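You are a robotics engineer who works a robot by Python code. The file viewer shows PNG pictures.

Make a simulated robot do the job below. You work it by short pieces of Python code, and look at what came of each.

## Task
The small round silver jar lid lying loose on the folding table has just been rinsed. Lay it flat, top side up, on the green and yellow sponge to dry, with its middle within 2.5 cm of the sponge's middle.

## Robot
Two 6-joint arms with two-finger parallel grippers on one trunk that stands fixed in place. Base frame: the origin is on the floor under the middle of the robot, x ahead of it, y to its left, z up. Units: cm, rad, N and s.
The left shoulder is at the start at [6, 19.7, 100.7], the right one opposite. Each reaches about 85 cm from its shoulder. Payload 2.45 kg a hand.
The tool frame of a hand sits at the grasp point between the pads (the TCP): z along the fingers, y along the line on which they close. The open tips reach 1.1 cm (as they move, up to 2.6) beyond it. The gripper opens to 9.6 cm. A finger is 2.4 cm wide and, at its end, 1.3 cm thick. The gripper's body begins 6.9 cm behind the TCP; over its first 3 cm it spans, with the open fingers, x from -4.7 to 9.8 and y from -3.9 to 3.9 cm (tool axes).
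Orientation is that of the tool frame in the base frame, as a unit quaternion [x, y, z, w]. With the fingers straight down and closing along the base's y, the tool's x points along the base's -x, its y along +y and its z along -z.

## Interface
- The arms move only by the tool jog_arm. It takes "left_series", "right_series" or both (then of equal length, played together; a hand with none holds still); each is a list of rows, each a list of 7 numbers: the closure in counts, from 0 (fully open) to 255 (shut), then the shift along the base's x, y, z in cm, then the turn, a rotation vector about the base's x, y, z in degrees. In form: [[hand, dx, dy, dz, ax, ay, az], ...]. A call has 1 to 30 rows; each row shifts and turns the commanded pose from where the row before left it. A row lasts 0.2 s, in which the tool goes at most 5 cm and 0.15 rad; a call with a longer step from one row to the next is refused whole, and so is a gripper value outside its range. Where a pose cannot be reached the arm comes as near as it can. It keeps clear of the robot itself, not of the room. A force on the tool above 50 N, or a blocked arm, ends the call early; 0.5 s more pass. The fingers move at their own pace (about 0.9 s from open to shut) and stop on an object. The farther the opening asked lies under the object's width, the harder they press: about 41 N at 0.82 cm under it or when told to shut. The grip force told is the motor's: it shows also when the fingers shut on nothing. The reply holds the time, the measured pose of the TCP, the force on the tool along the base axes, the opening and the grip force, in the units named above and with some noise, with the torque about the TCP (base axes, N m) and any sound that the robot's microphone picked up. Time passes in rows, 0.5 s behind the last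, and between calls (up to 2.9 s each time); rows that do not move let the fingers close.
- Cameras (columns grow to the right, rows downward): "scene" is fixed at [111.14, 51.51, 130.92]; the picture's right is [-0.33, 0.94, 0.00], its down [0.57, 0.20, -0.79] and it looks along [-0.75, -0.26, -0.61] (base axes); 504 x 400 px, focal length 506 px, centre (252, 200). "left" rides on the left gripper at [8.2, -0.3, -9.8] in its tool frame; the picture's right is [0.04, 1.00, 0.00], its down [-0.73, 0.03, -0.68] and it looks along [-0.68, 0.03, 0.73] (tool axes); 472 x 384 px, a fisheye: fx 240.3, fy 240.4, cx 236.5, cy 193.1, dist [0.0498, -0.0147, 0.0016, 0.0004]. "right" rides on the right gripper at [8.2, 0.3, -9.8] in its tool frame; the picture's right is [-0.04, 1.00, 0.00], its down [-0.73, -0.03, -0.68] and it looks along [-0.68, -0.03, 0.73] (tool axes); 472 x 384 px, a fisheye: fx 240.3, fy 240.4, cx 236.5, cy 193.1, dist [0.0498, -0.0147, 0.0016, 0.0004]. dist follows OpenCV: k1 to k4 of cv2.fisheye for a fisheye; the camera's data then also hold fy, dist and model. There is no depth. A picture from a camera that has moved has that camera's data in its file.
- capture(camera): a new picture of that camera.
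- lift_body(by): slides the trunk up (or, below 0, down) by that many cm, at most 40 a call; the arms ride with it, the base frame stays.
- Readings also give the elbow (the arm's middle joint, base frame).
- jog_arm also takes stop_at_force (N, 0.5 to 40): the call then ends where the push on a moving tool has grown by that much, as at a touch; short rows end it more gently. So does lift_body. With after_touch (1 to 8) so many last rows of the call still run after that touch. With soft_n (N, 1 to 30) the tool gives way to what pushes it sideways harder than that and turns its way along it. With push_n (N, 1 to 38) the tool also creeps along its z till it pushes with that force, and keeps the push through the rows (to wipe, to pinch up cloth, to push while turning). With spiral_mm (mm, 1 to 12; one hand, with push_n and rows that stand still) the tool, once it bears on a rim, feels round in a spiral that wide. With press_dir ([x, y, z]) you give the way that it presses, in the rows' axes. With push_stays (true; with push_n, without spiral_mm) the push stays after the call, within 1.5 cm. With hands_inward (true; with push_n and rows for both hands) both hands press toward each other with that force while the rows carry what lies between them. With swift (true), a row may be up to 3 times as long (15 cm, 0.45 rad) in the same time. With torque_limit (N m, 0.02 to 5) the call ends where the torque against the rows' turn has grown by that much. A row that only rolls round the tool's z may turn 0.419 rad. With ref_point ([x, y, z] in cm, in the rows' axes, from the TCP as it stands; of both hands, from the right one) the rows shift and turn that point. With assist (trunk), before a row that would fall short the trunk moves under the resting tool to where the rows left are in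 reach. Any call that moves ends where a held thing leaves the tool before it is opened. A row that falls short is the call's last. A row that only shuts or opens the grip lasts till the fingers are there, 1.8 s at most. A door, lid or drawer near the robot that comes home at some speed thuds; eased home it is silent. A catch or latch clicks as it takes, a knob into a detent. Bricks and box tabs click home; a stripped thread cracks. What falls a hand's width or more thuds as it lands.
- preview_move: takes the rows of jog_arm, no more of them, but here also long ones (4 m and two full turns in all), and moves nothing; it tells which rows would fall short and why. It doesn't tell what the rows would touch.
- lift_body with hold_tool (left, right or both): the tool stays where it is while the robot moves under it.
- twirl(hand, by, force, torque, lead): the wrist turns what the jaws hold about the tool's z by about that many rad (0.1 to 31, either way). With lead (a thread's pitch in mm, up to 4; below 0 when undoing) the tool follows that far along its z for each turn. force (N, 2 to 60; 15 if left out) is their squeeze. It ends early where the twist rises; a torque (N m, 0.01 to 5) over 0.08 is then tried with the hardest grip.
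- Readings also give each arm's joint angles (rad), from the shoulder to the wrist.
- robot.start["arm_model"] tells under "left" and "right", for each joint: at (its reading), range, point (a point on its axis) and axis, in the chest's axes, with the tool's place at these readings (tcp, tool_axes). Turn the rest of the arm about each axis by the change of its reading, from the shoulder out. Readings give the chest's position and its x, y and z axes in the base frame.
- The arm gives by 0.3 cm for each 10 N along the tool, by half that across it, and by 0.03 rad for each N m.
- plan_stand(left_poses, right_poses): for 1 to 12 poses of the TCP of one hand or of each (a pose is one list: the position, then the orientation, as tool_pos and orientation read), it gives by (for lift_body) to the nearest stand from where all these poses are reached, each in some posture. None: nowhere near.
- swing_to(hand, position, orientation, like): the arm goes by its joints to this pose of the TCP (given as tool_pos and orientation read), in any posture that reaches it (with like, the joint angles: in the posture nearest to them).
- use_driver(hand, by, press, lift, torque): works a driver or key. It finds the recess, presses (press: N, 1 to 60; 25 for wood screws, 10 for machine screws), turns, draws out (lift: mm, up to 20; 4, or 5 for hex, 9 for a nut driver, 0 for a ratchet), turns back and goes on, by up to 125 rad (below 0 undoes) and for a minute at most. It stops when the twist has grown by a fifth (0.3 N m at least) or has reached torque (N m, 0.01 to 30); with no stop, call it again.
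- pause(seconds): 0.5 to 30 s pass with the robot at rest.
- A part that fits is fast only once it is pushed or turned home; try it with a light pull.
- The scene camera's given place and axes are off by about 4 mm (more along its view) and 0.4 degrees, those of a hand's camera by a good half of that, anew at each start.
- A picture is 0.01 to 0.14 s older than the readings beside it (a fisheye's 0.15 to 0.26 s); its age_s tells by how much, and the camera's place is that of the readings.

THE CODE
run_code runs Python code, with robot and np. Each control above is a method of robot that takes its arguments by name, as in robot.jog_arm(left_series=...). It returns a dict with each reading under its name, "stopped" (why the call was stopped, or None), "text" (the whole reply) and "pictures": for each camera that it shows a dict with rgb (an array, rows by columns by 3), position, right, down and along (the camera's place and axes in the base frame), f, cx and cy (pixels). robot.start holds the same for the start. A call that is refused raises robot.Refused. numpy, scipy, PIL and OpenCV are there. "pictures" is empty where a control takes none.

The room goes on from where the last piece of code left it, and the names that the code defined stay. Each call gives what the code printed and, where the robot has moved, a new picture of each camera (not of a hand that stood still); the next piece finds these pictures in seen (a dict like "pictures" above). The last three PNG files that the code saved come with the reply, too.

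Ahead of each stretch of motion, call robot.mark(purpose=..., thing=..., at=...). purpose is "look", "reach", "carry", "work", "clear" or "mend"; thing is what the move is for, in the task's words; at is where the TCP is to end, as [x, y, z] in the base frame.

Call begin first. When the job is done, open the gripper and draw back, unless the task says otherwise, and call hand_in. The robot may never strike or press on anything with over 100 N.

Request:
begin()

```text
The code runs in /workdir/runs/start0.
t: 0.0
left_tool_pos: [33.17, 43.29, 101.93]
left_orientation: [0.0, 1.0, 0.0, 0.0]
left_contact_force: [-0.6, 0.3, -0.2]
left_ft_torque: [-0.01, -0.01, 0.01]
left_width: 9.58
left_grasp_force: 0.0
left_joint angles: [0.48, -0.047, 0.0, 1.861, -0.335, 1.183, -0.374]
left_elbow: [8.11, 32.3, 132.11]
right_tool_pos: [43.29, 6.79, 96.05]
right_orientation: [0.0, 1.0, 0.0, 0.0]
right_contact_force: [-0.1, 0.1, -0.3]
right_ft_torque: [-0.05, -0.03, -0.02]
right_width: 9.61
right_grasp_force: 0.1
right_joint angles: [-0.693, 0.705, 0.0, 1.567, -0.298, 1.117, 0.857]
right_elbow: [24.8, -13.16, 127.76]
trunk travel left (down, up): [-48.2, 10.8]
chest position: [0.05, -0.01, 100.44]
chest axes: [[1.0, 0.0, -0.0005], [0.0, 1.0, 0.0], [0.0005, 0.0, 1.0]]
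at 0 s; pictures: scene, right, left
```

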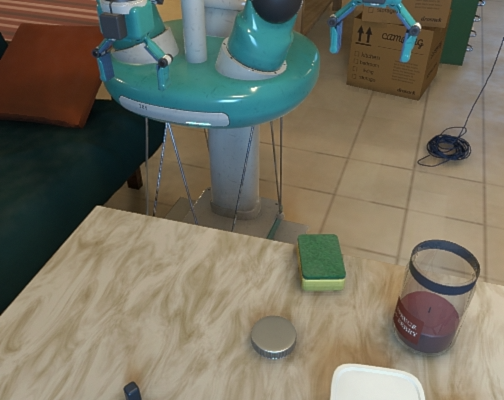

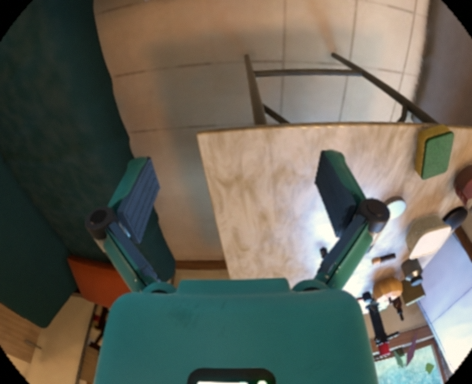

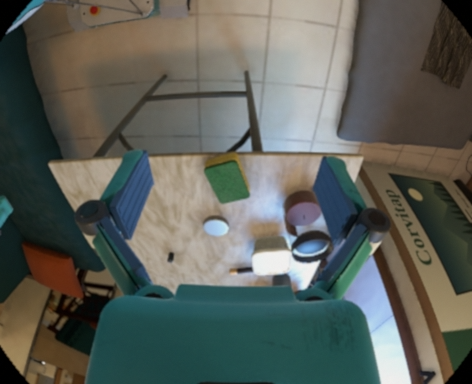

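```python
from PIL import Image
import cv2
S=robot.start
print(S.keys())
for k,p in S['pictures'].items():
    print(k,{a:b for a,b in p.items() if a!='rgb'})
    Image.fromarray(p['rgb']).resize((p['rgb'].shape[1]*3,p['rgb'].shape[0]*3),Image.BICUBIC).save(f'{k}0.png')
print(S['arm_model'])
```

```text
dict_keys(['stopped', 'text', 't', 'left_tool_pos', 'left_orientation', 'left_contact_force', 'left_ft_torque', 'left_width', 'left_grasp_force', 'left_joint angles', 'left_elbow', 'right_tool_pos', 'right_orientation', 'right_contact_force', 'right_ft_torque', 'right_width', 'right_grasp_force', 'right_joint angles', 'right_elbow', 'trunk travel left (down, up)', 'chest position', 'chest axes', 'pictures', 'arm_model'])
scene {'position': array([111.14,  51.51, 130.92]), 'right': array([-0.3325,  0.9431,  0.    ]), 'down': array([ 0.5741,  0.2024, -0.7934]), 'along': array([-0.7482, -0.2638, -0.6087]), 'f': 505.5, 'cx': 252.0, 'cy': 200.0, 'age_s': 0.079}
right {'position': array([ 35.17,   7.17, 105.85]), 'right': array([0.0391, 0.9992, 0.0012]), 'down': array([ 0.7347, -0.0296,  0.6778]), 'along': array([ 0.6773, -0.0256, -0.7353]), 'f': 240.3, 'cx': 236.5, 'cy': 193.1, 'fy': 240.4, 'dist': array([ 0.0498, -0.0147,  0.0016,  0.0004]), 'model': 'fisheye', 'age_s': 0.216}
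left {'position': array([ 24.97,  42.91, 111.72]), 'right': array([-0.0397,  0.9992, -0.0016]), 'down': array([0.733 , 0.0302, 0.6797]), 'along': array([ 0.6791,  0.0259, -0.7336]), 'f': 240.3, 'cx': 236.5, 'cy': 193.1, 'fy': 240.4, 'dist': array([ 0.0498, -0.0147,  0.0016,  0.0004]), 'model': 'fisheye', 'age_s': 0.248}
{'left': {'at': [0.47927, -0.0473, 0.0, 1.85982, -0.33493, 1.18281, -0.37437], 'range': [[-2.25147, 2.25147], [-1.46608, 2.05949], [0.0, 0.0], [0.03491, 2.56563], [-2.86234, 2.86234], [-2.00713, 2.00713], [-3.00197, 3.00197]], 'point': [[5.96, 14.29, -14.7], [5.95, 19.72, 0.15], [5.53, 22.95, 9.65], [7.68, 32.09, 31.42], [16.3, 36.73, 31.07], [33.01, 43.29, 23.74], [33.01, 43.29, 16.74]], 'axis': [[-0.0004, 0.3429, 0.9394], [-0.461, 0.8335, -0.3044], [0.0, 0.0, 0.0], [-0.461, 0.8335, -0.3044], [-0.8617, -0.3386, 0.3779], [-0.3657, 0.9307, -0.0001], [-0.0005, -0.0001, 1.0]], 'slides': [False, False, False, False, False, False, False], 'tcp': [33.02, 43.3, 1.58], 'tool_axes': [[-1.0, -0.0001, -0.0005], [-0.0001, 1.0, 0.0001], [0.0005, 0.0001, -1.0]]}, 'right': {'at': [-0.69237, 0.70441, 0.0, 1.56748, -0.29793, 1.11666, 0.85731], 'range': [[-2.25147, 2.25147], [-1.46608, 2.05949], [0.0, 0.0], [0.03491, 2.56563], [-2.86234, 2.86234], [-2.00713, 2.00713], [-3.00197, 3.00197]], 'point': [[5.96, -14.3, -14.7], [5.95, -19.72, 0.15], [10.96, -18.45, 8.77], [24.71, -13.06, 27.3], [31.84, -6.42, 26.35], [43.25, 6.76, 17.85], [43.26, 6.76, 10.85]], 'axis': [[0.0004, 0.3429, -0.9394], [-0.6385, 0.723, 0.2637], [0.0, 0.0, 0.0], [-0.6385, 0.723, 0.2637], [0.5884, 0.6795, -0.4384], [-0.756, 0.6545, -0.0002], [0.0004, 0.0001, -1.0]], 'slides': [False, False, False, False, False, False, False], 'tcp': [43.26, 6.76, -4.31], 'tool_axes': [[-1.0, 0.0001, -0.0004], [0.0001, 1.0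, 0.0001], [0.0004, 0.0001, -1.0]]}}
at 0 s; pictures: scene0.png, right0.png, left0.png
```

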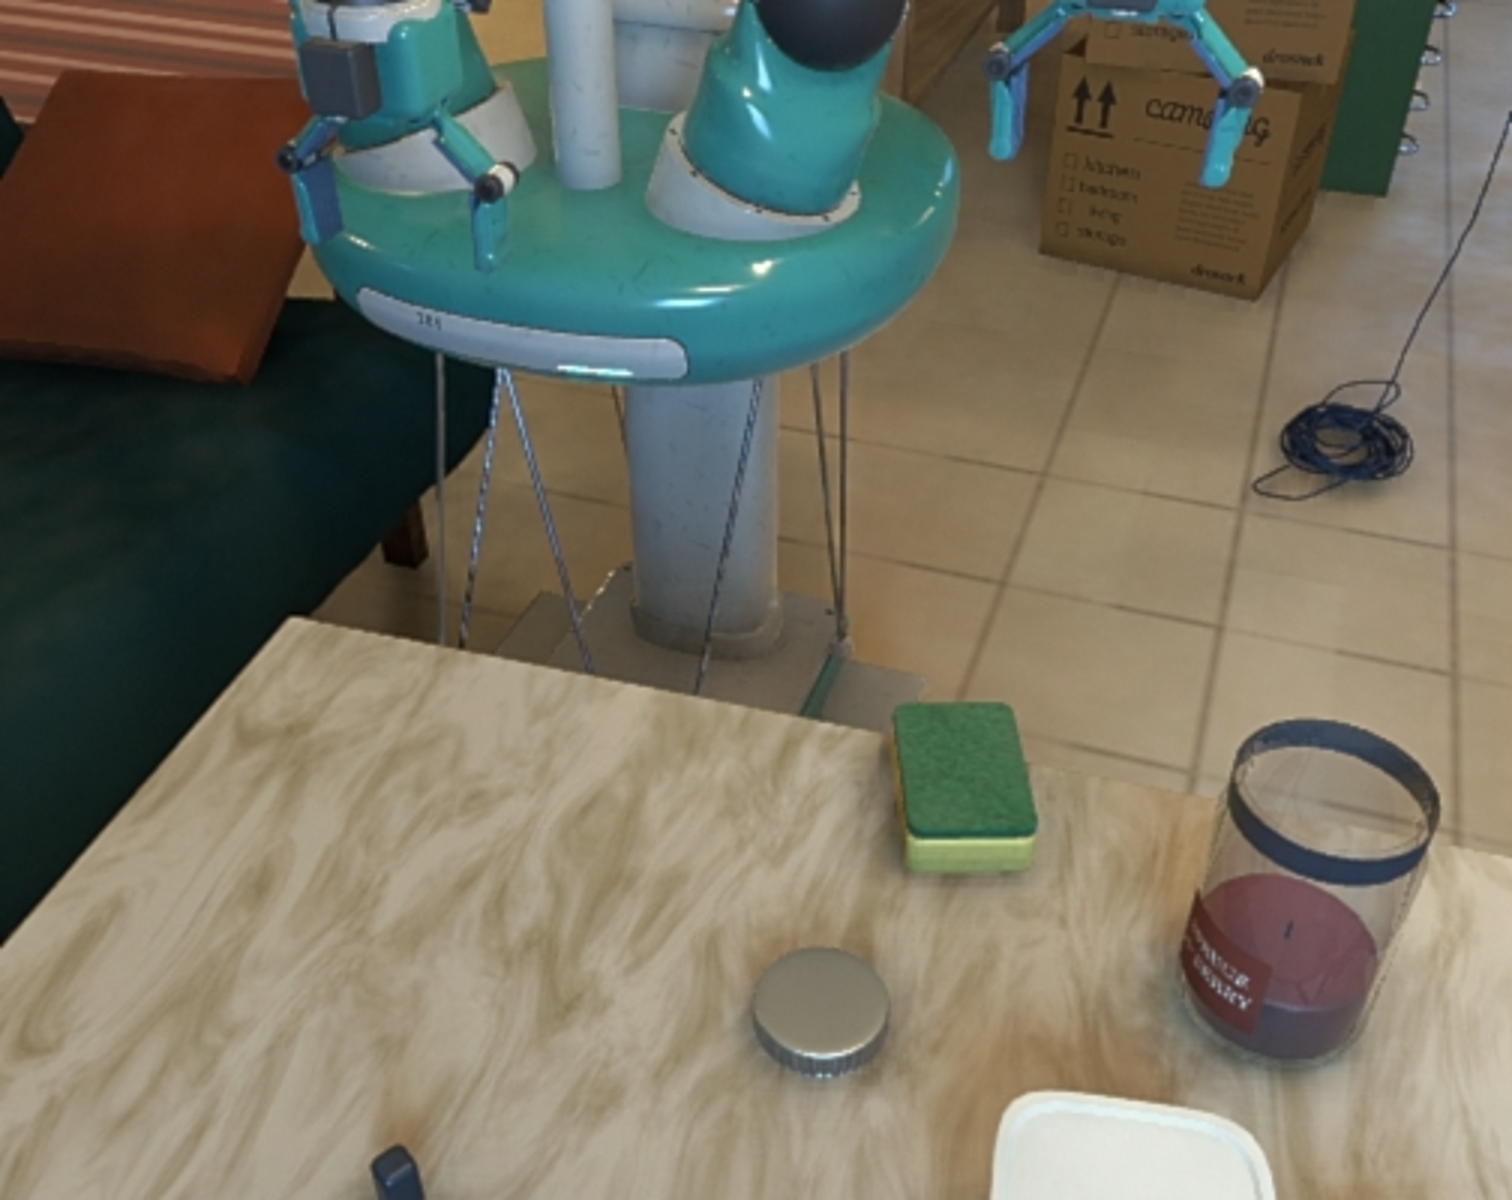

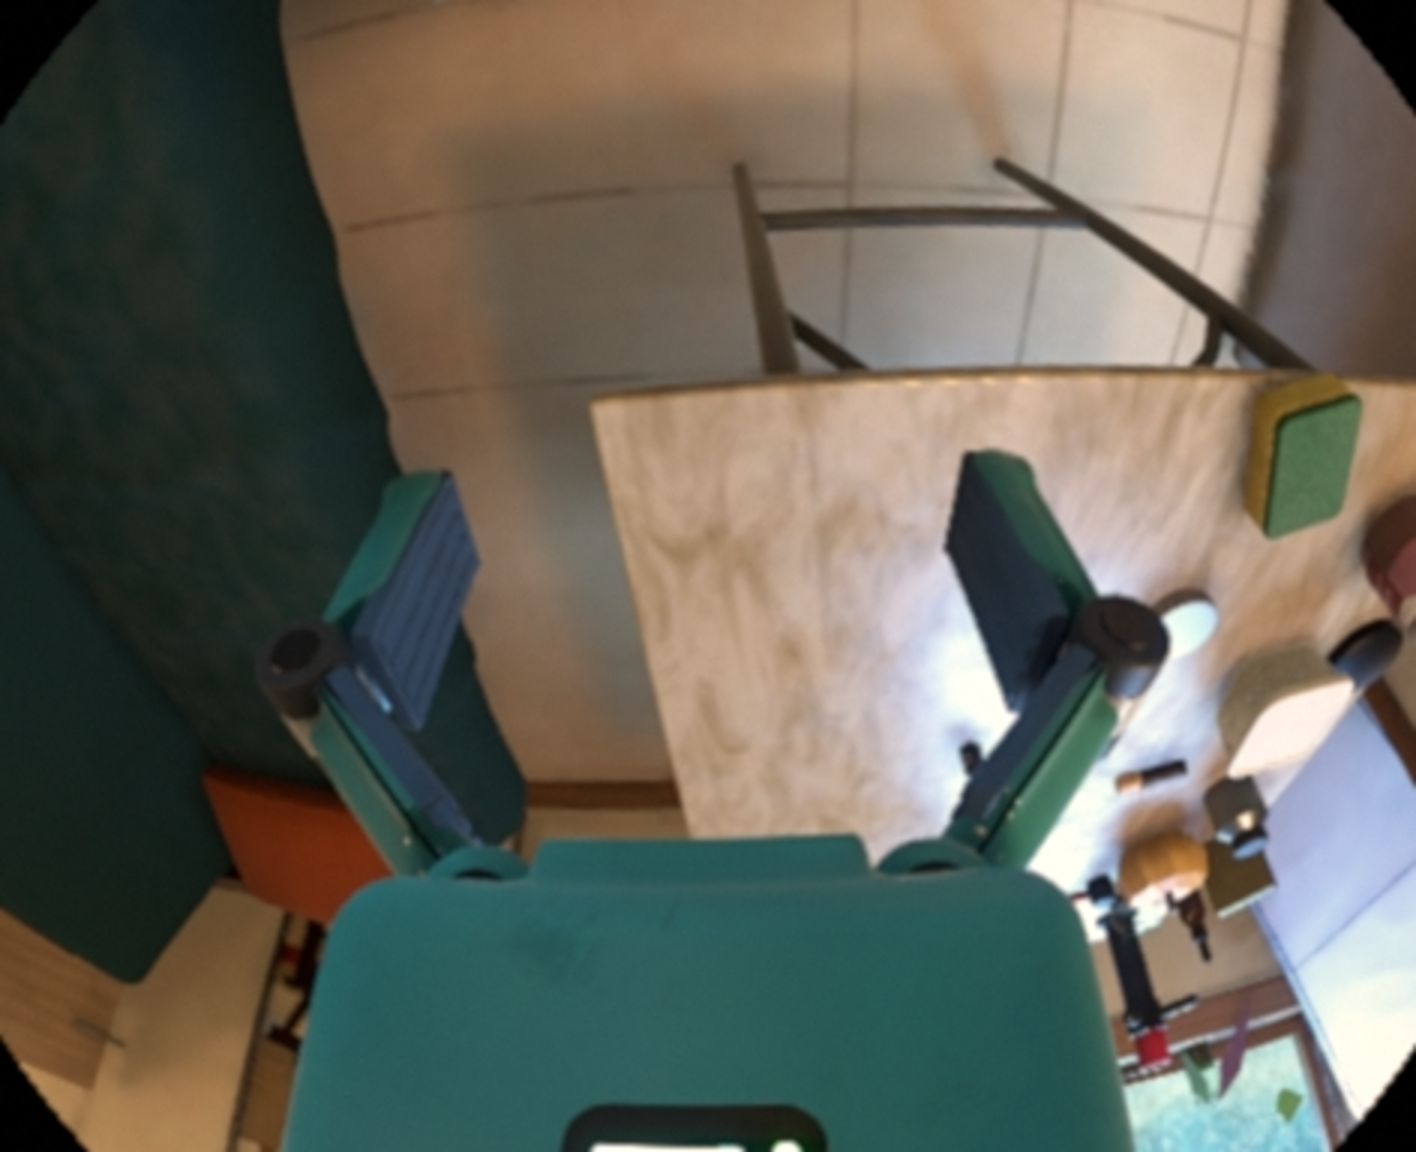

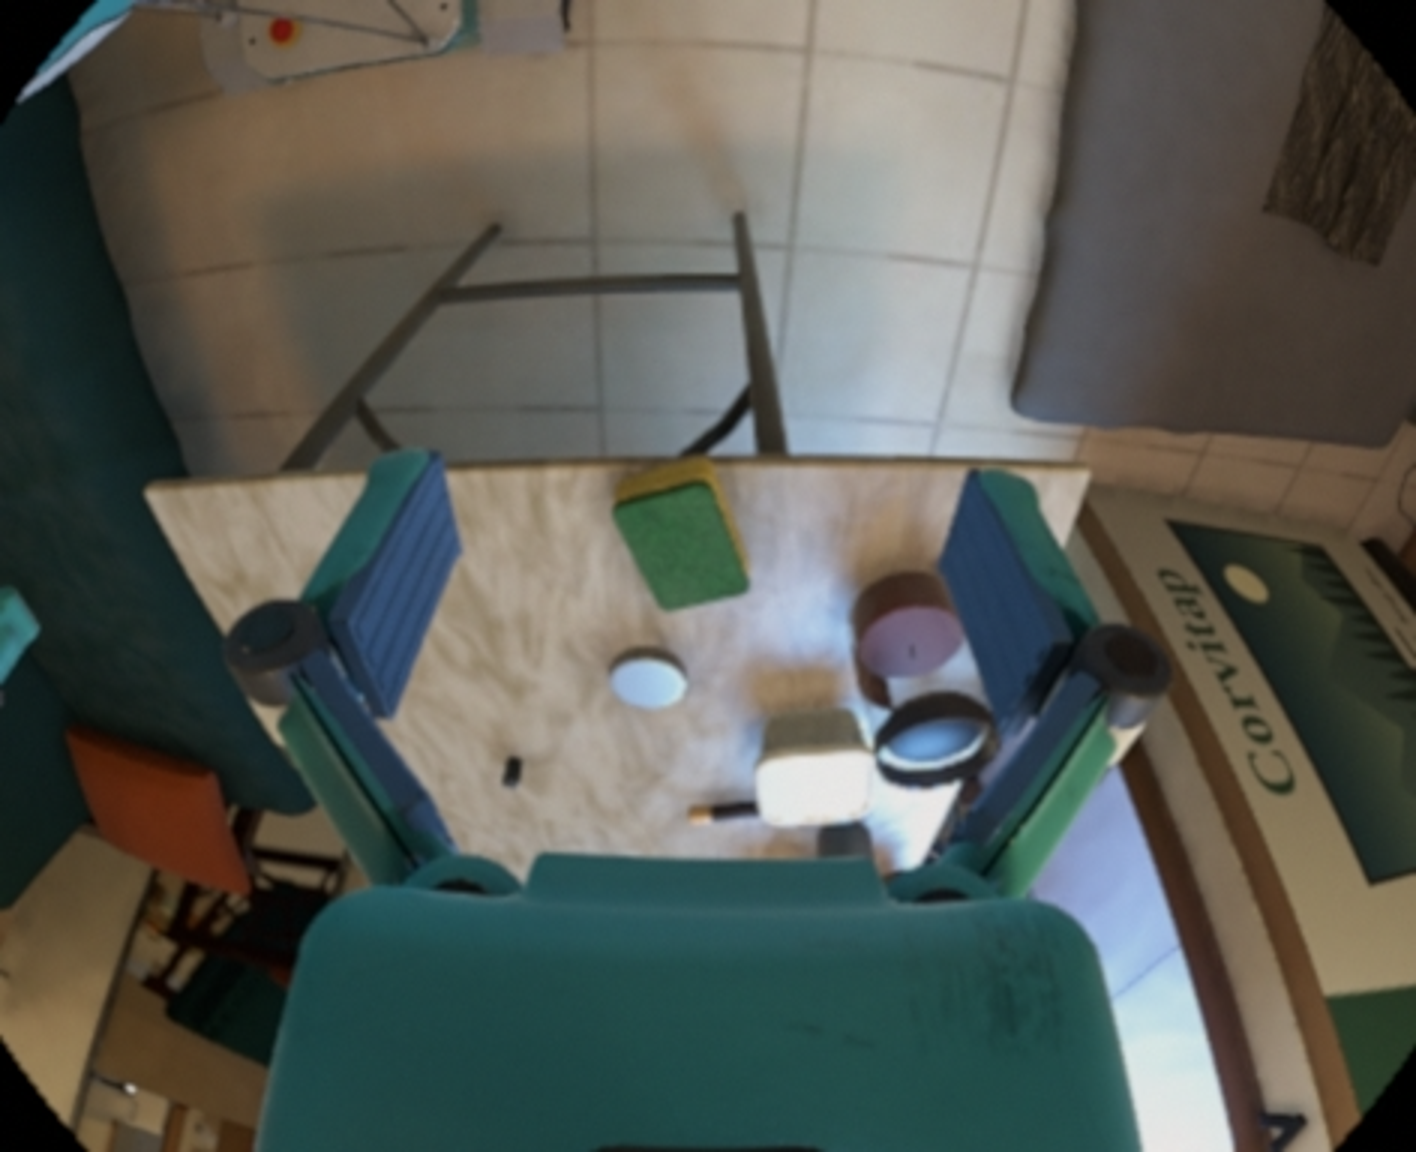

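```python
def ray(p,u,v):
    if p.get('model')=='fisheye':
        K=np.array([[p['f'],0,p['cx']],[0,p['fy'],p['cy']],[0,0,1.]])
        x,y=cv2.fisheye.undistortPoints(np.array([[[u,v]]],float),K,np.array(p['dist'],float))[0,0]
    else:
        x,y=(u-p['cx'])/p['f'],(v-p['cy'])/p['f']
    d=x*np.array(p['right'])+y*np.array(p['down'])+np.array(p['along'])
    return np.array(p['position'],float),d/np.linalg.norm(d)
def proj(p,X):
    X=np.atleast_2d(X)-p['position']
    c=np.stack([X@p['right'],X@p['down'],X@p['along']],1)
    if p.get('model')=='fisheye':
        r=np.hypot(c[:,0],c[:,1]);th=np.arctan2(r,c[:,2]);k=p['dist']
        td=th*(1+k[0]*th**2+k[1]*th**4+k[2]*th**6+k[3]*th**8)
        return np.stack([p['cx']+p['f']*td*c[:,0]/r,p['cy']+p['fy']*td*c[:,1]/r],1)
    return np.stack([p['cx']+p['f']*c[:,0]/c[:,2],p['cy']+p['f']*c[:,1]/c[:,2]],1)
def tri(rs):
    A=np.zeros((3,3));b=np.zeros(3)
    for o,d in rs:
        M=np.eye(3)-np.outer(d,d);A+=M;b+=M@o
    X=np.linalg.solve(A,b)
    return X,[round(float(np.linalg.norm(np.cross(X-o,d))),2) for o,d in rs]
def onz(p,u,v,z):
    o,d=ray(p,u,v);return o+d*(z-o[2])/d[2]
def crop(p,box,s,name,pts=None):
    im=p['rgb'] if isinstance(p,dict) else p
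    x0,y0,x1,y1=box
    c=cv2.resize(np.ascontiguousarray(im[y0:y1,x0:x1]),None,fx=s,fy=s,interpolation=cv2.INTER_CUBIC)
    if pts is not None:
        for u,v in pts: cv2.circle(c,(int((u-x0+.5)*s),int((v-y0+.5)*s)),2,(255,0,0),-1)
    Image.fromarray(c).save(name)
def avg(cam,n=6):
    ps=[robot.capture(camera=cam)['pictures'][cam] for i in range(n)]
    p=dict(ps[-1]);p['rgb']=np.mean([q['rgb'].astype(float) for q in ps],0).round().astype(np.uint8)
    for k in ['position','right','down','along']: p[k]=np.mean([q[k] for q in ps],0)
    return p
P0={c:avg(c,4) for c in ['scene','left','right']}
crop(P0['scene'],(235,220,365,370),8,'a.png')
crop(P0['left'],(180,140,280,250),10,'b.png')
crop(P0['right'],(365,115,465,235),10,'c.png')
```

```text
at 0 s; pictures: a.png, b.png, c.png
```

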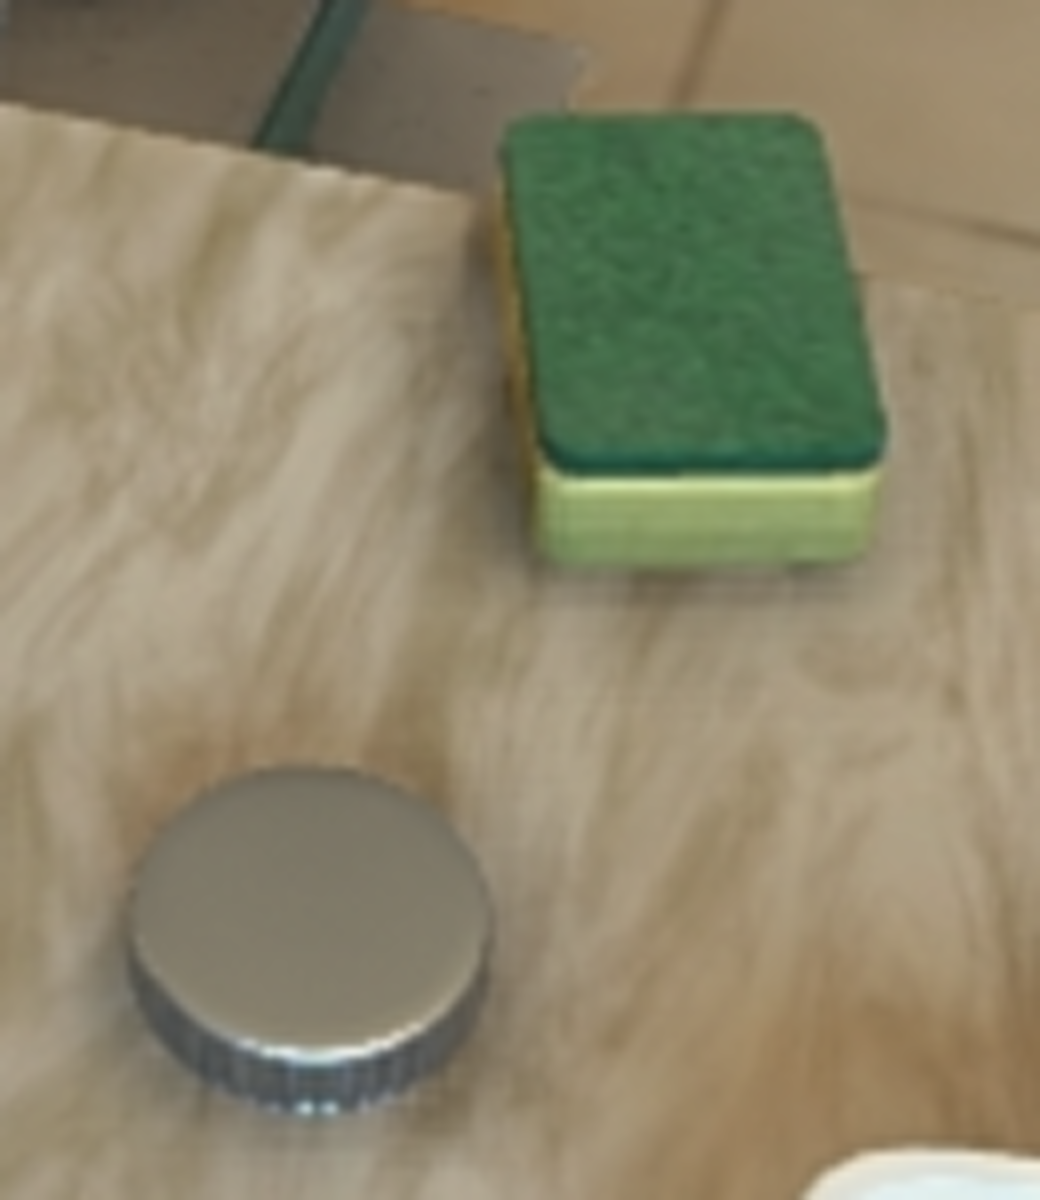

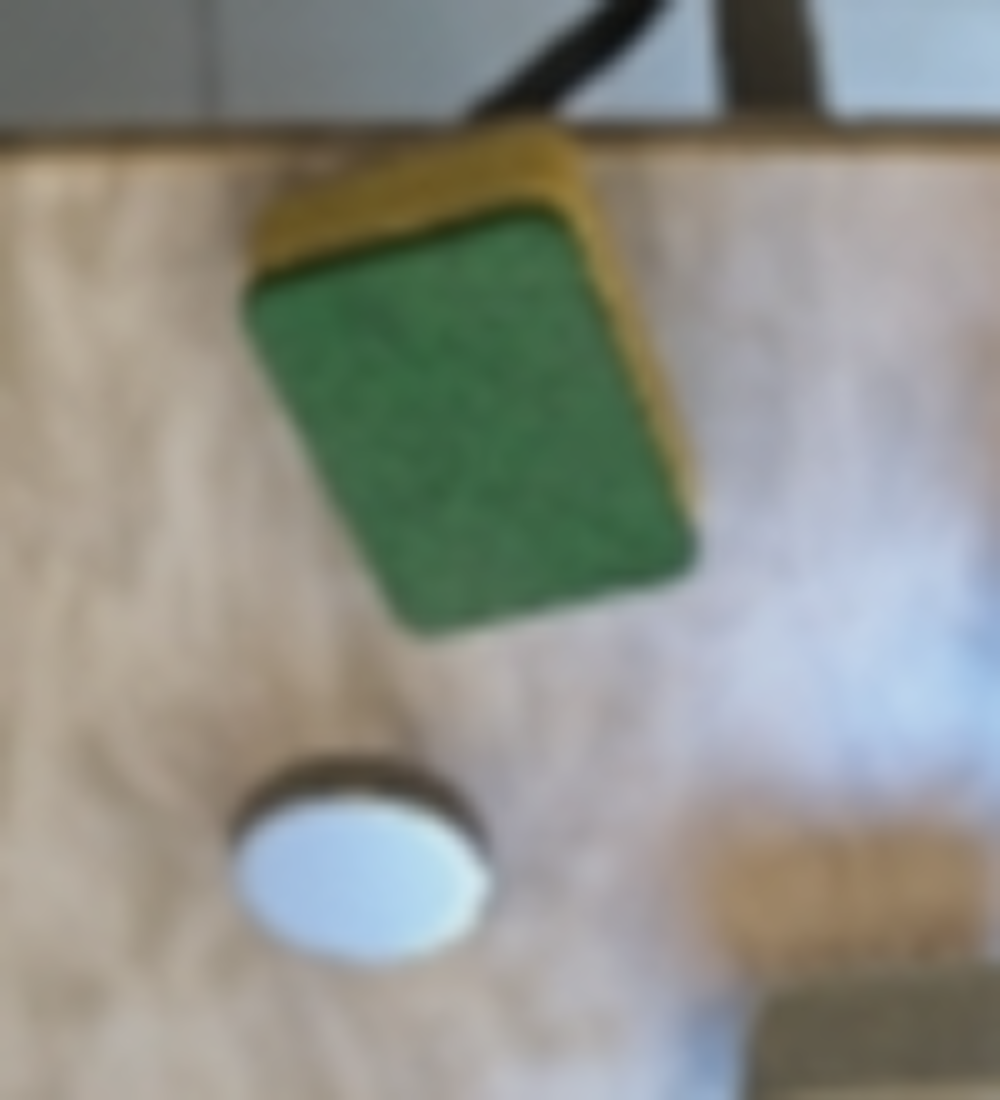

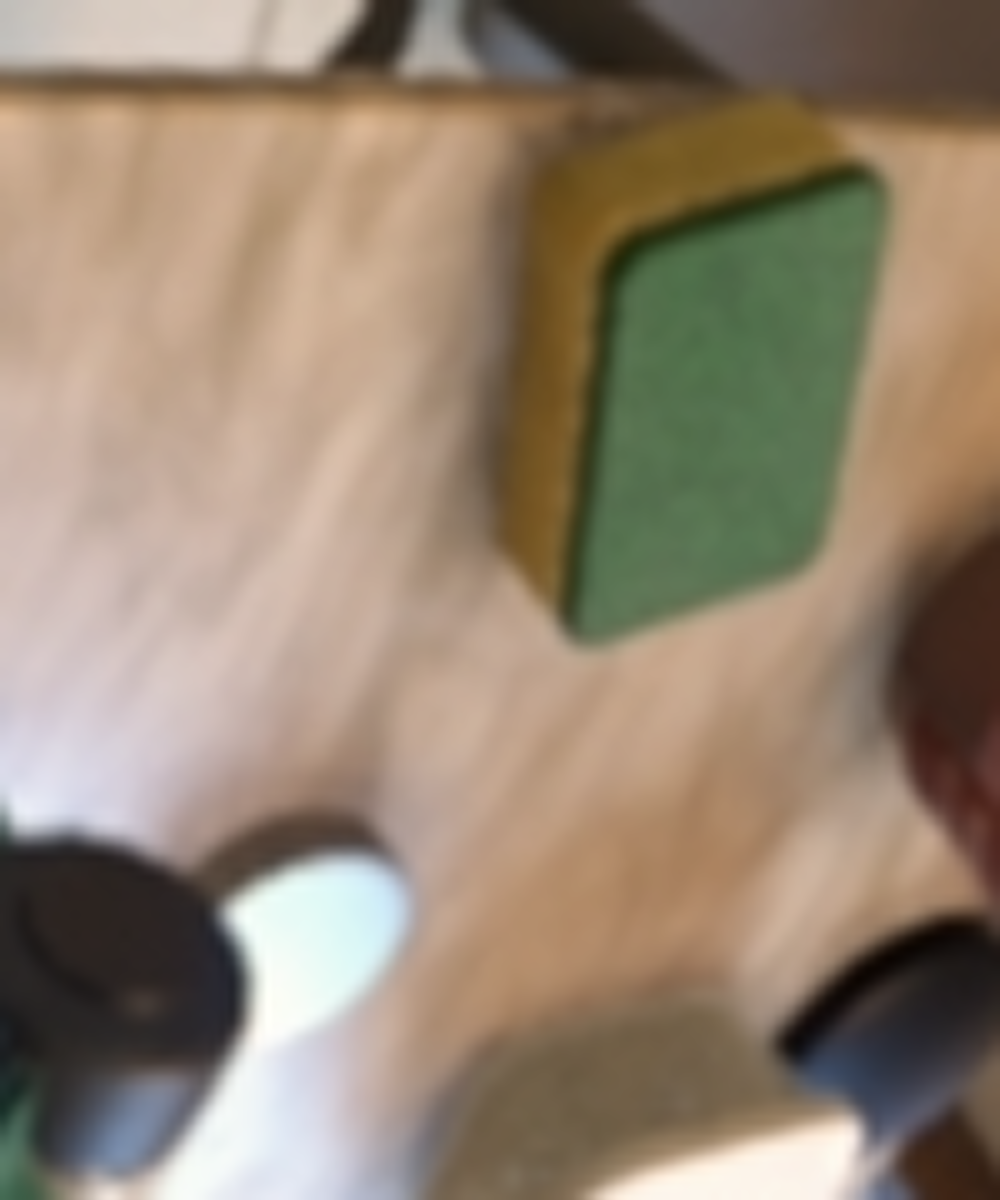

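```python
sc=lambda x,y:(235+x/8-.5,220+y/8-.5)
lf=lambda x,y:(180+x/10-.5,140+y/10-.5)
rt=lambda x,y:(365+x/10-.5,115+y/10-.5)
f3=lambda x,y:(x/3-.5,y/3-.5)
ps,pl,pr=P0['scene'],P0['left'],P0['right']
np.set_printoptions(precision=2,suppress=True)
print('lid',tri([ray(ps,*sc(311,910)),ray(pl,*lf(362,877))]),tri([ray(ps,*sc(311,910)),ray(pl,*lf(362,877)),ray(pr,*rt(295,950))]))
C=[]
for a,b,c in [((497,115),(235,295),(620,250)),((815,112),(560,200),(895,160)),((895,450),(708,568),(820,565)),((543,455),(408,648),(568,660))]:
    X,e=tri([ray(ps,*sc(*a)),ray(pl,*lf(*b)),ray(pr,*rt(*c))]);C.append(X);print(X,e)
print('sponge',np.mean(C,0))
print('table corner',tri([ray(ps,*f3(291,617)),ray(pl,*f3(146,491)),ray(pr,*f3(592,404))]))
print('candle wick',tri([ray(ps,*f3(1288,935)),ray(pl,*f3(912,648))]))
print('candle top',tri([ray(ps,*f3(1335,790)),ray(pl,*f3(937,745))]))
print('small',tri([ray(ps,*f3(395,1160)),ray(pl,*f3(513,765))]))
print('box',tri([ray(ps,*f3(1015,1095)),ray(pl,*f3(760,760))]),tri([ray(ps,*f3(1260,1135)),ray(pl,*f3(868,752))]))
```

```text
lid (array([69.74, 39.81, 75.51]), [0.14, 0.14]) (array([69.65, 39.77, 75.34]), [0.16, 0.23, 0.19])
[51.18 37.82 77.06] [0.17, 0.14, 0.21]
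[48.94 43.73 77.01] [0.26, 0.15, 0.21]
[57.68 47.03 77.03] [0.27, 0.16, 0.2]
[59.98 41.04 77.16] [0.21, 0.21, 0.19]
sponge [54.44 42.4  77.07]
table corner (array([52.15,  0.61, 74.14]), [0.08, 0.08, 0.03])
candle wick (array([61.72, 58.75, 78.42]), [0.18, 0.18])
candle top (array([61.37, 58.76, 86.99]), [0.24, 0.24])
small (array([83.07, 26.22, 75.56]), [0.17, 0.17])
box (array([74.49, 49.04, 79.45]), [0.23, 0.23]) (array([73.27, 58.01, 79.51]), [0.45, 0.45])
at 0 s; pictures: none, as the robot has not moved
```

```python
for z in [75.4]:
    a=onz(ps,*sc(128,920),z);b=onz(ps,*sc(494,920),z);c=onz(ps,*sc(308,764),z);d=onz(ps,*sc(316,1062),z)
    print(a,b,c,d,np.linalg.norm(a-b),np.linalg.norm(c-d))
    o,r=ray(ps,*sc(316,1117));t=np.linalg.norm(d[:2]-o[:2])/np.linalg.norm(r[:2]);print('bottom',o+t*r)
    a=onz(pl,*lf(232,865),z);b=onz(pl,*lf(492,880),z);print(np.linalg.norm(a-b))
d=onz(ps,*sc(710,455),77.07);o,r=ray(ps,*sc(703,570));t=np.linalg.norm(d[:2]-o[:2])/np.linalg.norm(r[:2]);print('sponge bottom',o+t*r)
q=[0,1,0,0]
print(robot.plan_stand(left_poses=[[69.7,39.8,86]+q,[69.7,39.8,76.3]+q,[54.4,42.4,79.5]+q,[54.4,42.4,92]+q]))
print(robot.preview_move(left_series=[[40,32,-3.5,-14,0,0,0],[40,4.5,0,-5,0,0,0],[40,0,0,-6.5,0,0,0],[40,0,0,7,0,0,0],[40,-15.3,2.6,0,0,0,0],[40,0,0,-4,0,0,0]])['text'])
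```

```text
[70.88 37.1  75.4 ] [68.84 42.88 75.4 ] [66.72 38.95 75.4 ] [72.51 40.91 75.4 ] 6.129271211299318 6.115978161896707
bottom [72.5  40.95 73.92]
6.232481146554713
sponge bottom [58.77 44.23 74.03]
{'stopped': None, 'text': 'by: None', 'by': None, 'pictures': {}}
left hand would fall short: row 1, 2, 3, 4, 5 (row 1: the arm is stretched; short by 0.9 cm and 0.0 rad; another posture of the arm reaches the last pose; with assist the robot looks for a place from which the rows are in reach)
at 0 s; pictures: scene
```

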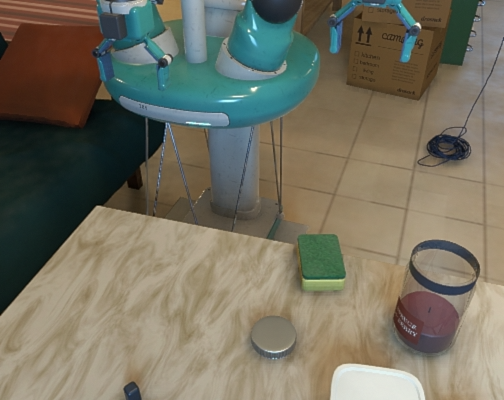

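```python
from scipy.spatial.transform import Rotation as Rot
from scipy.optimize import least_squares
M=S['arm_model']['left']
def fk(qs):
    p=np.array(M['tcp'],float);R=np.array(M['tool_axes'],float).T
    for i in reversed(range(7)):
        ax=np.array(M['axis'][i]);
        if np.linalg.norm(ax)<.5: continue
        r=Rot.from_rotvec(ax*(qs[i]-M['at'][i])).as_matrix();o=np.array(M['point'][i])
        p=o+r@(p-o);R=r@R
    return p+np.array(S['chest position']),R
def ik(p,R,q0=None):
    q0=np.array(M['at'] if q0 is None else q0);idx=[0,1,3,4,5,6]
    def f(x):
        q=np.zeros(7);q[idx]=x;a,b=fk(q)
        return np.r_[a-p,30*Rot.from_matrix(b@R.T).as_rotvec()]
    rg=np.array(M['range'])[idx]
    s=least_squares(f,q0[idx],bounds=(rg[:,0],rg[:,1]));q=np.zeros(7);q[idx]=s.x
    return q,np.linalg.norm(s.fun)
R0=Rot.from_quat([0,1,0,0])
def ori(yaw,lean): return Rot.from_euler('z',yaw,degrees=True)*Rot.from_euler('y',-lean,degrees=True)*R0
for yaw in [10,17]:
  for lean in [12,15,18,20,22,25]:
    o=ori(yaw,lean)
    out=[ik(np.array([69.3,39.7,z]),o.as_matrix()) for z in [76.4,82]]
    print(yaw,lean,out[0][0],round(out[0][1],2),out[1][0][3].round(2),round(out[1][1],2),robot.plan_stand(left_poses=[[69.3,39.7,z]+list(o.as_quat()) for z in [76.4,82]])['by'])
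```

```text
10 12 [ 0.31  1.28  0.    0.5  -0.34  1.07 -0.06] 0.0 0.49 0.0 None
10 15 [ 0.32  1.19  0.    0.69 -0.36  0.91 -0.02] 0.0 0.69 0.0 None
10 18 [ 0.32  1.13  0.    0.83 -0.38  0.79  0.02] 0.0 0.83 0.0 None
10 20 [ 0.32  1.1   0.    0.9  -0.4   0.71  0.04] 0.0 0.9 0.0 0.0
10 22 [ 0.33  1.08  0.    0.96 -0.42  0.64  0.06] 0.0 0.97 0.0 0.0
10 25 [ 0.33  1.05  0.    1.05 -0.46  0.53  0.1 ] 0.0 1.06 0.0 0.0
17 12 [ 0.3   1.27  0.    0.5  -0.37  1.06  0.09] 0.0 0.5 0.0 None
17 15 [ 0.3   1.19  0.    0.7  -0.4   0.91  0.14] 0.0 0.7 0.0 None
17 18 [ 0.31  1.13  0.    0.83 -0.44  0.79  0.19] 0.0 0.84 0.0 None
17 20 [ 0.31  1.11  0.    0.91 -0.47  0.71  0.22] 0.0 0.91 0.0 0.0
17 22 [ 0.31  1.08  0.    0.97 -0.51  0.64  0.26] 0.0 0.98 0.0 0.0
17 25 [ 0.31  1.05  0.    1.06 -0.58  0.54  0.33] 0.0 1.07 0.0 0.0
at 0 s; pictures: scene
```

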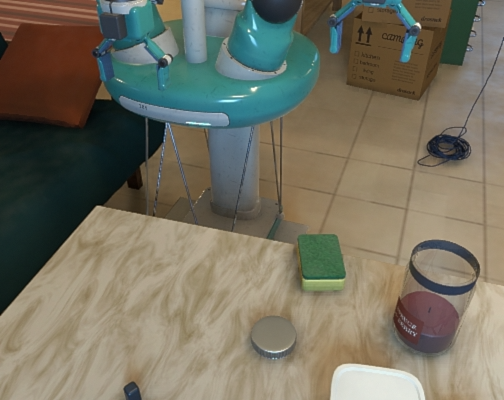

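```python
O=ori(19,21);Om=O.as_matrix();print(Om)
for p in [[67,39,83],[69.2,39.6,76.5],[68,40,82],[60,41.5,83],[54,42.3,82],[54,42.3,79.5],[50,41,92]]:
    print(p,ik(np.array(p,float),Om))
def smooth(n):
    t=np.linspace(0,1,n+1);return t*t*(3-2*t)
def rows_to(p0,R0_,p1,R1,n,g0,g1,ctrl=None):
    s=smooth(n);p0=np.array(p0,float);p1=np.array(p1,float)
    c=(p0+p1)/2 if ctrl is None else np.array(ctrl,float)
    P=[(1-t)**2*p0+2*t*(1-t)*c+t*t*p1 for t in s]
    rv=(R1*R0_.inv()).as_rotvec(degrees=True)
    return [[float(round(g0+(g1-g0)*s[i+1]))]+list(map(float,P[i+1]-P[i]))+list(map(float,rv*(s[i+1]-s[i]))) for i in range(n)]
pre=np.array([67.2,38.95,82.5])
rows=rows_to(S['left_tool_pos'],R0,pre,O,15,0,42,ctrl=[56,39.5,97])
print(np.array(rows))
print(robot.preview_move(left_series=rows+[[42,2,.7,-6,0,0,0],[42,-1,0,6,0,0,0],[42,-14.3,2.6,0,0,0,0],[42,0,0,-3,0,0,0],[42,-4,-1,12,0,0,0]])['text'])
```

```text
[[-0.88 -0.33  0.34]
 [-0.3   0.95  0.12]
 [-0.36 -0.   -0.93]]
[67, 39, 83] (array([ 0.27,  0.9 ,  0.  ,  1.14, -0.53,  0.7 ,  0.34]), np.float64(1.231234155689025e-11))
[69.2, 39.6, 76.5] (array([ 0.3 ,  1.09,  0.  ,  0.95, -0.52,  0.68,  0.3 ]), np.float64(1.8697559878801105e-12))
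[68, 40, 82] (array([ 0.28,  0.95,  0.  ,  1.04, -0.5 ,  0.72,  0.29]), np.float64(2.6892923540204732e-14))
[60, 41.5, 83] (array([ 0.35,  0.7 ,  0.  ,  1.5 , -0.62,  0.52,  0.39]), np.float64(4.572973033380653e-12))
[54, 42.3, 82] (array([ 0.42,  0.58,  0.  ,  1.76, -0.76,  0.38,  0.5 ]), np.float64(5.177952787049544e-11))
[54, 42.3, 79.5] (array([ 0.44,  0.63,  0.  ,  1.76, -0.86,  0.33,  0.59]), np.float64(2.5914546268523916e-14))
[50, 41, 92] (array([ 0.35,  0.3 ,  0.  ,  1.87, -0.59,  0.54,  0.36]), np.float64(1.4236535617114183e-13))
[[ 1.    0.58 -0.1  -0.13  0.04 -0.27  0.24]
 [ 2.    1.61 -0.26 -0.37  0.12 -0.75  0.67]
 [ 4.    2.43 -0.39 -0.63  0.19 -1.15  1.04]
 [ 7.    3.03 -0.48 -0.9   0.25 -1.49  1.34]
 [11.    3.4  -0.52 -1.18  0.29 -1.74  1.58]
 [15.    3.58 -0.52 -1.46  0.32 -1.93  1.74]
 [19.    3.56 -0.49 -1.72  0.34 -2.04  1.84]
 [23.    3.4  -0.43 -1.94  0.35 -2.08  1.88]
 [27.    3.11 -0.36 -2.09  0.34 -2.04  1.84]
 [31.    2.74 -0.29 -2.15  0.32 -1.93  1.74]
 [35.    2.3  -0.21 -2.08  0.29 -1.74  1.58]
 [38.    1.83 -0.14 -1.88  0.25 -1.49  1.34]
 [40.    1.34 -0.09 -1.53  0.19 -1.15  1.04]
 [41.    0.83 -0.05 -1.02  0.12 -0.75  0.67]
 [42.    0.29 -0.01 -0.37  0.04 -0.27  0.24]]
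every row is in reach
at 0 s; pictures: scene
```

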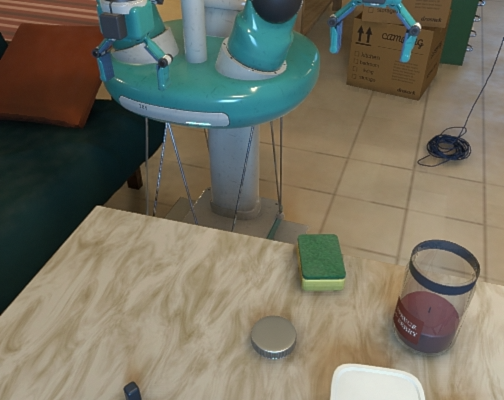

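```python
robot.mark(purpose="reach",thing="small round silver jar lid",at=[69.2,39.6,76.6])
r=robot.jog_arm(left_series=rows);print(r['text'])
P1={c:avg(c,4) for c in ['scene','left']}
crop(P1['scene'],(180,200,380,380),6,'a.png')
crop(P1['left'],(86,60,386,300),4,'b.png')
```

```text
t: 4.1
left_tool_pos: [67.1, 38.86, 82.58]
left_orientation: [-0.161, 0.97, 0.032, 0.18]
left_contact_force: [0.2, 0.5, 0.0]
left_ft_torque: [-0.02, 0.0, 0.04]
left_width: 8.09
left_grasp_force: 0.0
left_joint angles: [0.265, 0.897, 0.0, 1.145, -0.543, 0.688, 0.353]
left_elbow: [33.57, 32.89, 115.25]
right_tool_pos: [43.46, 6.73, 95.98]
right_orientation: [0.0, 1.0, 0.0, -0.001]
right_contact_force: [0.4, 1.0, -0.5]
right_ft_torque: [0.01, 0.0, -0.01]
right_width: 9.61
right_grasp_force: 0.1
right_joint angles: [-0.691, 0.705, 0.0, 1.566, -0.298, 1.117, 0.857]
right_elbow: [24.53, -12.8, 127.7]
left joints allow a turn about the tool's z of: [3.316, -2.618]
trunk travel left (down, up): [-48.2, 10.8]
chest position: [0.07, -0.01, 100.44]
chest axes: [[1.0, 0.0, -0.0007], [0.0, 1.0, 0.0], [0.0007, 0.0, 1.0]]
at 4 s; pictures: scene, left, a.png, b.png
```

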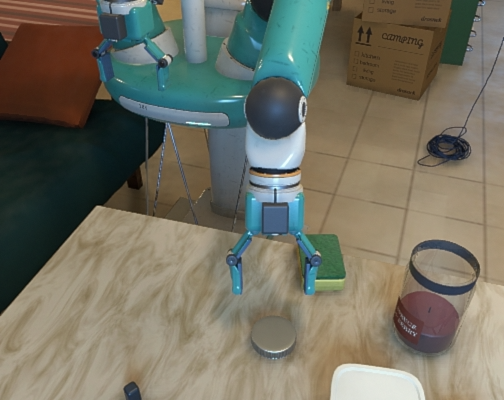

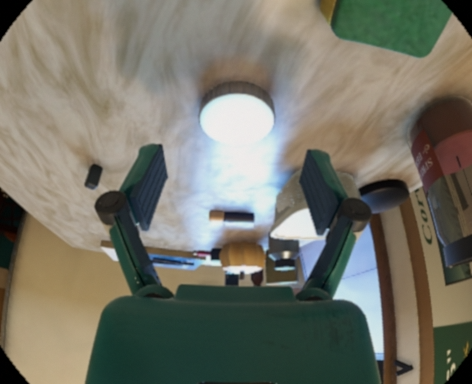

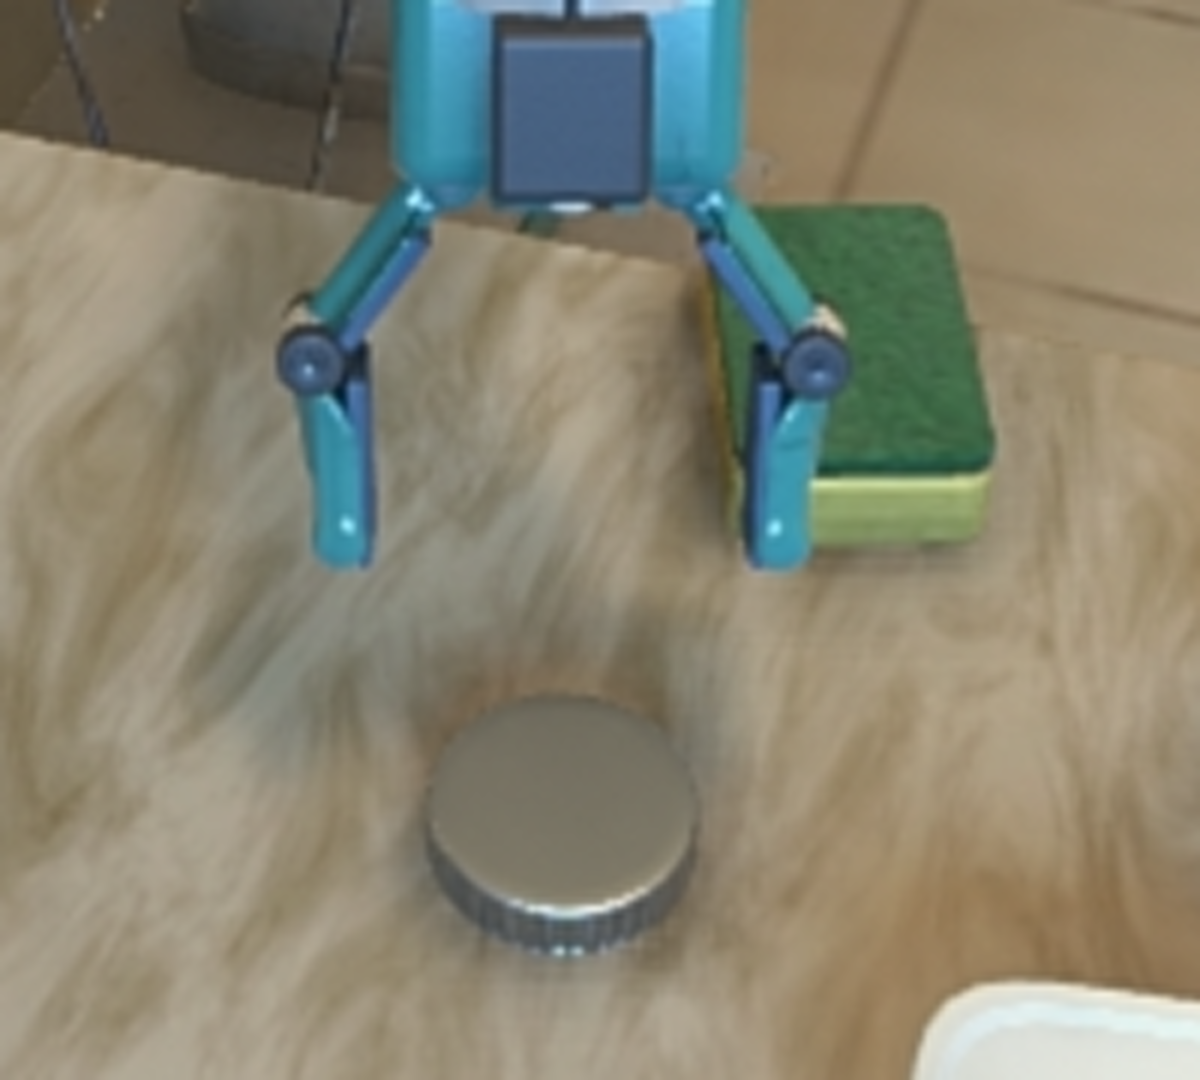

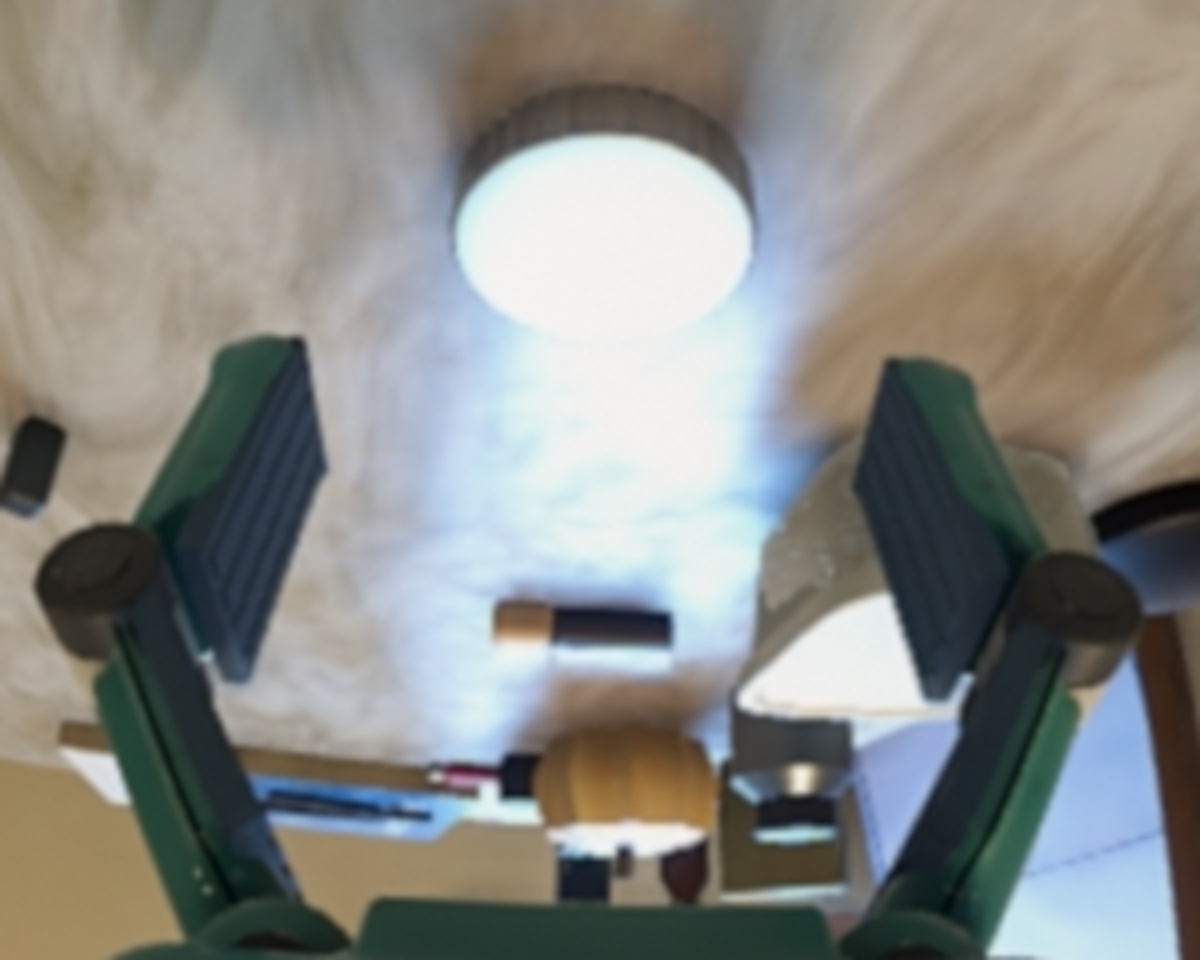

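```python
l1=lambda x,y:(86+x/4-.5,60+y/4-.5)
s1=lambda x,y:(180+x/6-.5,200+y/6-.5)
pl1,ps1=P1['left'],P1['scene']
top1=[l1(*a) for a in [(452,235),(480,172),(540,139),(605,130),(670,143),(730,185),(756,240),(730,297),(485,300)]]
bot1=[l1(*a) for a in [(520,108),(605,85),(690,106)]]
tops=[sc(*a) for a in [(128,920),(494,920),(308,764),(316,1062)]]
bots=[sc(316,1117)]
def res(x,use_s=True):
    cx,cy,zt,zb,R=x;e=[]
    for p,pts,z in [(pl1,top1,zt),(pl1,bot1,zb),(ps,tops,zt),(ps,bots,zb)]:
        e+=[np.linalg.norm(onz(p,*a,z)[:2]-[cx,cy])-R for a in pts]
    return e
s=least_squares(res,[69.7,39.8,75.4,74,3.06]);print(s.x,s.fun)
def res2(x):
    cx,cy,zt,zb=x;e=[]
    for p,pts,z in [(pl1,top1,zt),(pl1,bot1,zb)]:
        e+=[np.linalg.norm(onz(p,*a,z)[:2]-[cx,cy])-3.06 for a in pts]
    return e
s2=least_squares(res2,[69.7,39.8,75.4,74]);print(s2.x,s2.fun)
T=np.array(r['left_tool_pos']);Rm=Rot.from_quat(r['left_orientation']).as_matrix()
for px,y in [((300,337),-4.045),((327,467),-4.045),((890,358),4.045),((853,487),4.045)]:
    o,d=ray(pl1,*l1(*px));o=Rm.T@(o-T);d=Rm.T@d;print('tip',o+d*(y-o[1])/d[1])
T0=np.array(S['left_tool_pos']);Rm0=R0.as_matrix()
for px,y in [((438,451),-4.79),((463,550),-4.79),((974,469),4.79),((938,568),4.79)]:
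    o,d=ray(pl,*f3(*px));o=Rm0.T@(o-T0);d=Rm0.T@d;print('tip0',o+d*(y-o[1])/d[1])
for a,b in [((372,566),(327,467)),((750,568),(853,487))]:
    X,e=tri([ray(ps1,*s1(*a)),ray(pl1,*l1(*b))]);print(X,e,Rm.T@(X-T))
print(proj(pl1,C))
```

```text
[69.85 39.76 75.56 74.21  3.03] [ 0.04  0.09  0.07  0.04 -0.03 -0.14 -0.1  -0.09  0.   -0.04  0.   -0.05
 -0.18  0.25  0.08 -0.02  0.08]
[70.11 39.77 75.29 73.97] [-0.01  0.03  0.03  0.03 -0.01 -0.08  0.01  0.03 -0.01 -0.06  0.03  0.02]
tip [ 2.05 -4.04  0.38]
tip [-0.19 -4.04  0.54]
tip [1.04 4.04 1.99]
tip [-1.57  4.04  2.14]
tip0 [ 1.72 -4.79  0.25]
tip0 [-0.59 -4.79  0.36]
tip0 [1.21 4.79 1.05]
tip0 [-1.47  4.79  1.26]
[69.7  35.32 81.57] [0.14, 0.14] [-0.87 -4.2   1.4 ]
[67.21 43.05 81.63] [0.14, 0.14] [-1.01  3.92  1.43]
[[ 375.25 -151.36]
 [ 492.73  -84.73]
 [ 427.34   55.67]
 [ 331.73   33.63]]
at 4 s; pictures: none, as the robot has not moved
```

```python
g=np.array([69.45,39.8,76.7])
cur=(pre+T)/2
rows=rows_to(cur,O,g,O,7,42,52,ctrl=[69.0,39.65,79.8])
pv=robot.preview_move(left_series=rows)['text'];print(pv)
if 'every row' in pv:
    robot.mark(purpose="reach",thing="small round silver jar lid",at=list(map(float,g)))
    r=robot.jog_arm(left_series=rows,stop_at_force=5);print(r['stopped'],r['left_tool_pos'],r['left_contact_force'],r['left_width'])
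    if not r['stopped']:
        r=robot.jog_arm(left_series=[[85,0,0,0,0,0,0],[110,0,0,0,0,0,0]]);print(r['text'])
P2={c:avg(c,3) for c in ['scene','left']}
crop(P2['scene'],(180,200,380,380),6,'a.png')
crop(P2['left'],(86,60,386,300),4,'b.png')
```

```text
every row is in reach
None [69.41, 39.86, 76.9] [-1.3, 0.0, 0.5] 7.8
t: 8.6
left_tool_pos: [69.37, 39.74, 76.75]
left_orientation: [-0.16, 0.97, 0.027, 0.179]
left_contact_force: [0.5, -0.4, 0.7]
left_mean force: [0.16, -0.01, 0.07]
left_ft_torque: [0.05, -0.02, 0.01]
left_width: 6.08
left_grasp_force: 24.4
left_joint angles: [0.304, 1.089, 0.0, 0.932, -0.497, 0.691, 0.279]
left_elbow: [35.93, 32.7, 108.91]
right_tool_pos: [43.46, 6.73, 95.98]
right_orientation: [0.0, 1.0, 0.0, -0.001]
right_contact_force: [0.3, -0.2, 0.2]
right_mean force: [-0.03, 0.04, -0.15]
right_ft_torque: [0.0, 0.01, -0.02]
right_width: 9.61
right_grasp_force: 0.1
right_joint angles: [-0.691, 0.705, 0.0, 1.566, -0.298, 1.117, 0.857]
right_elbow: [24.53, -12.8, 127.7]
left joints allow a turn about the tool's z of: [3.316, -2.618]
trunk travel left (down, up): [-48.2, 10.8]
chest position: [0.07, -0.01, 100.44]
chest axes: [[1.0, 0.0, -0.0007], [0.0, 1.0, 0.0], [0.0007, 0.0, 1.0]]
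at 9 s; pictures: scene, left, a.png, b.png
```

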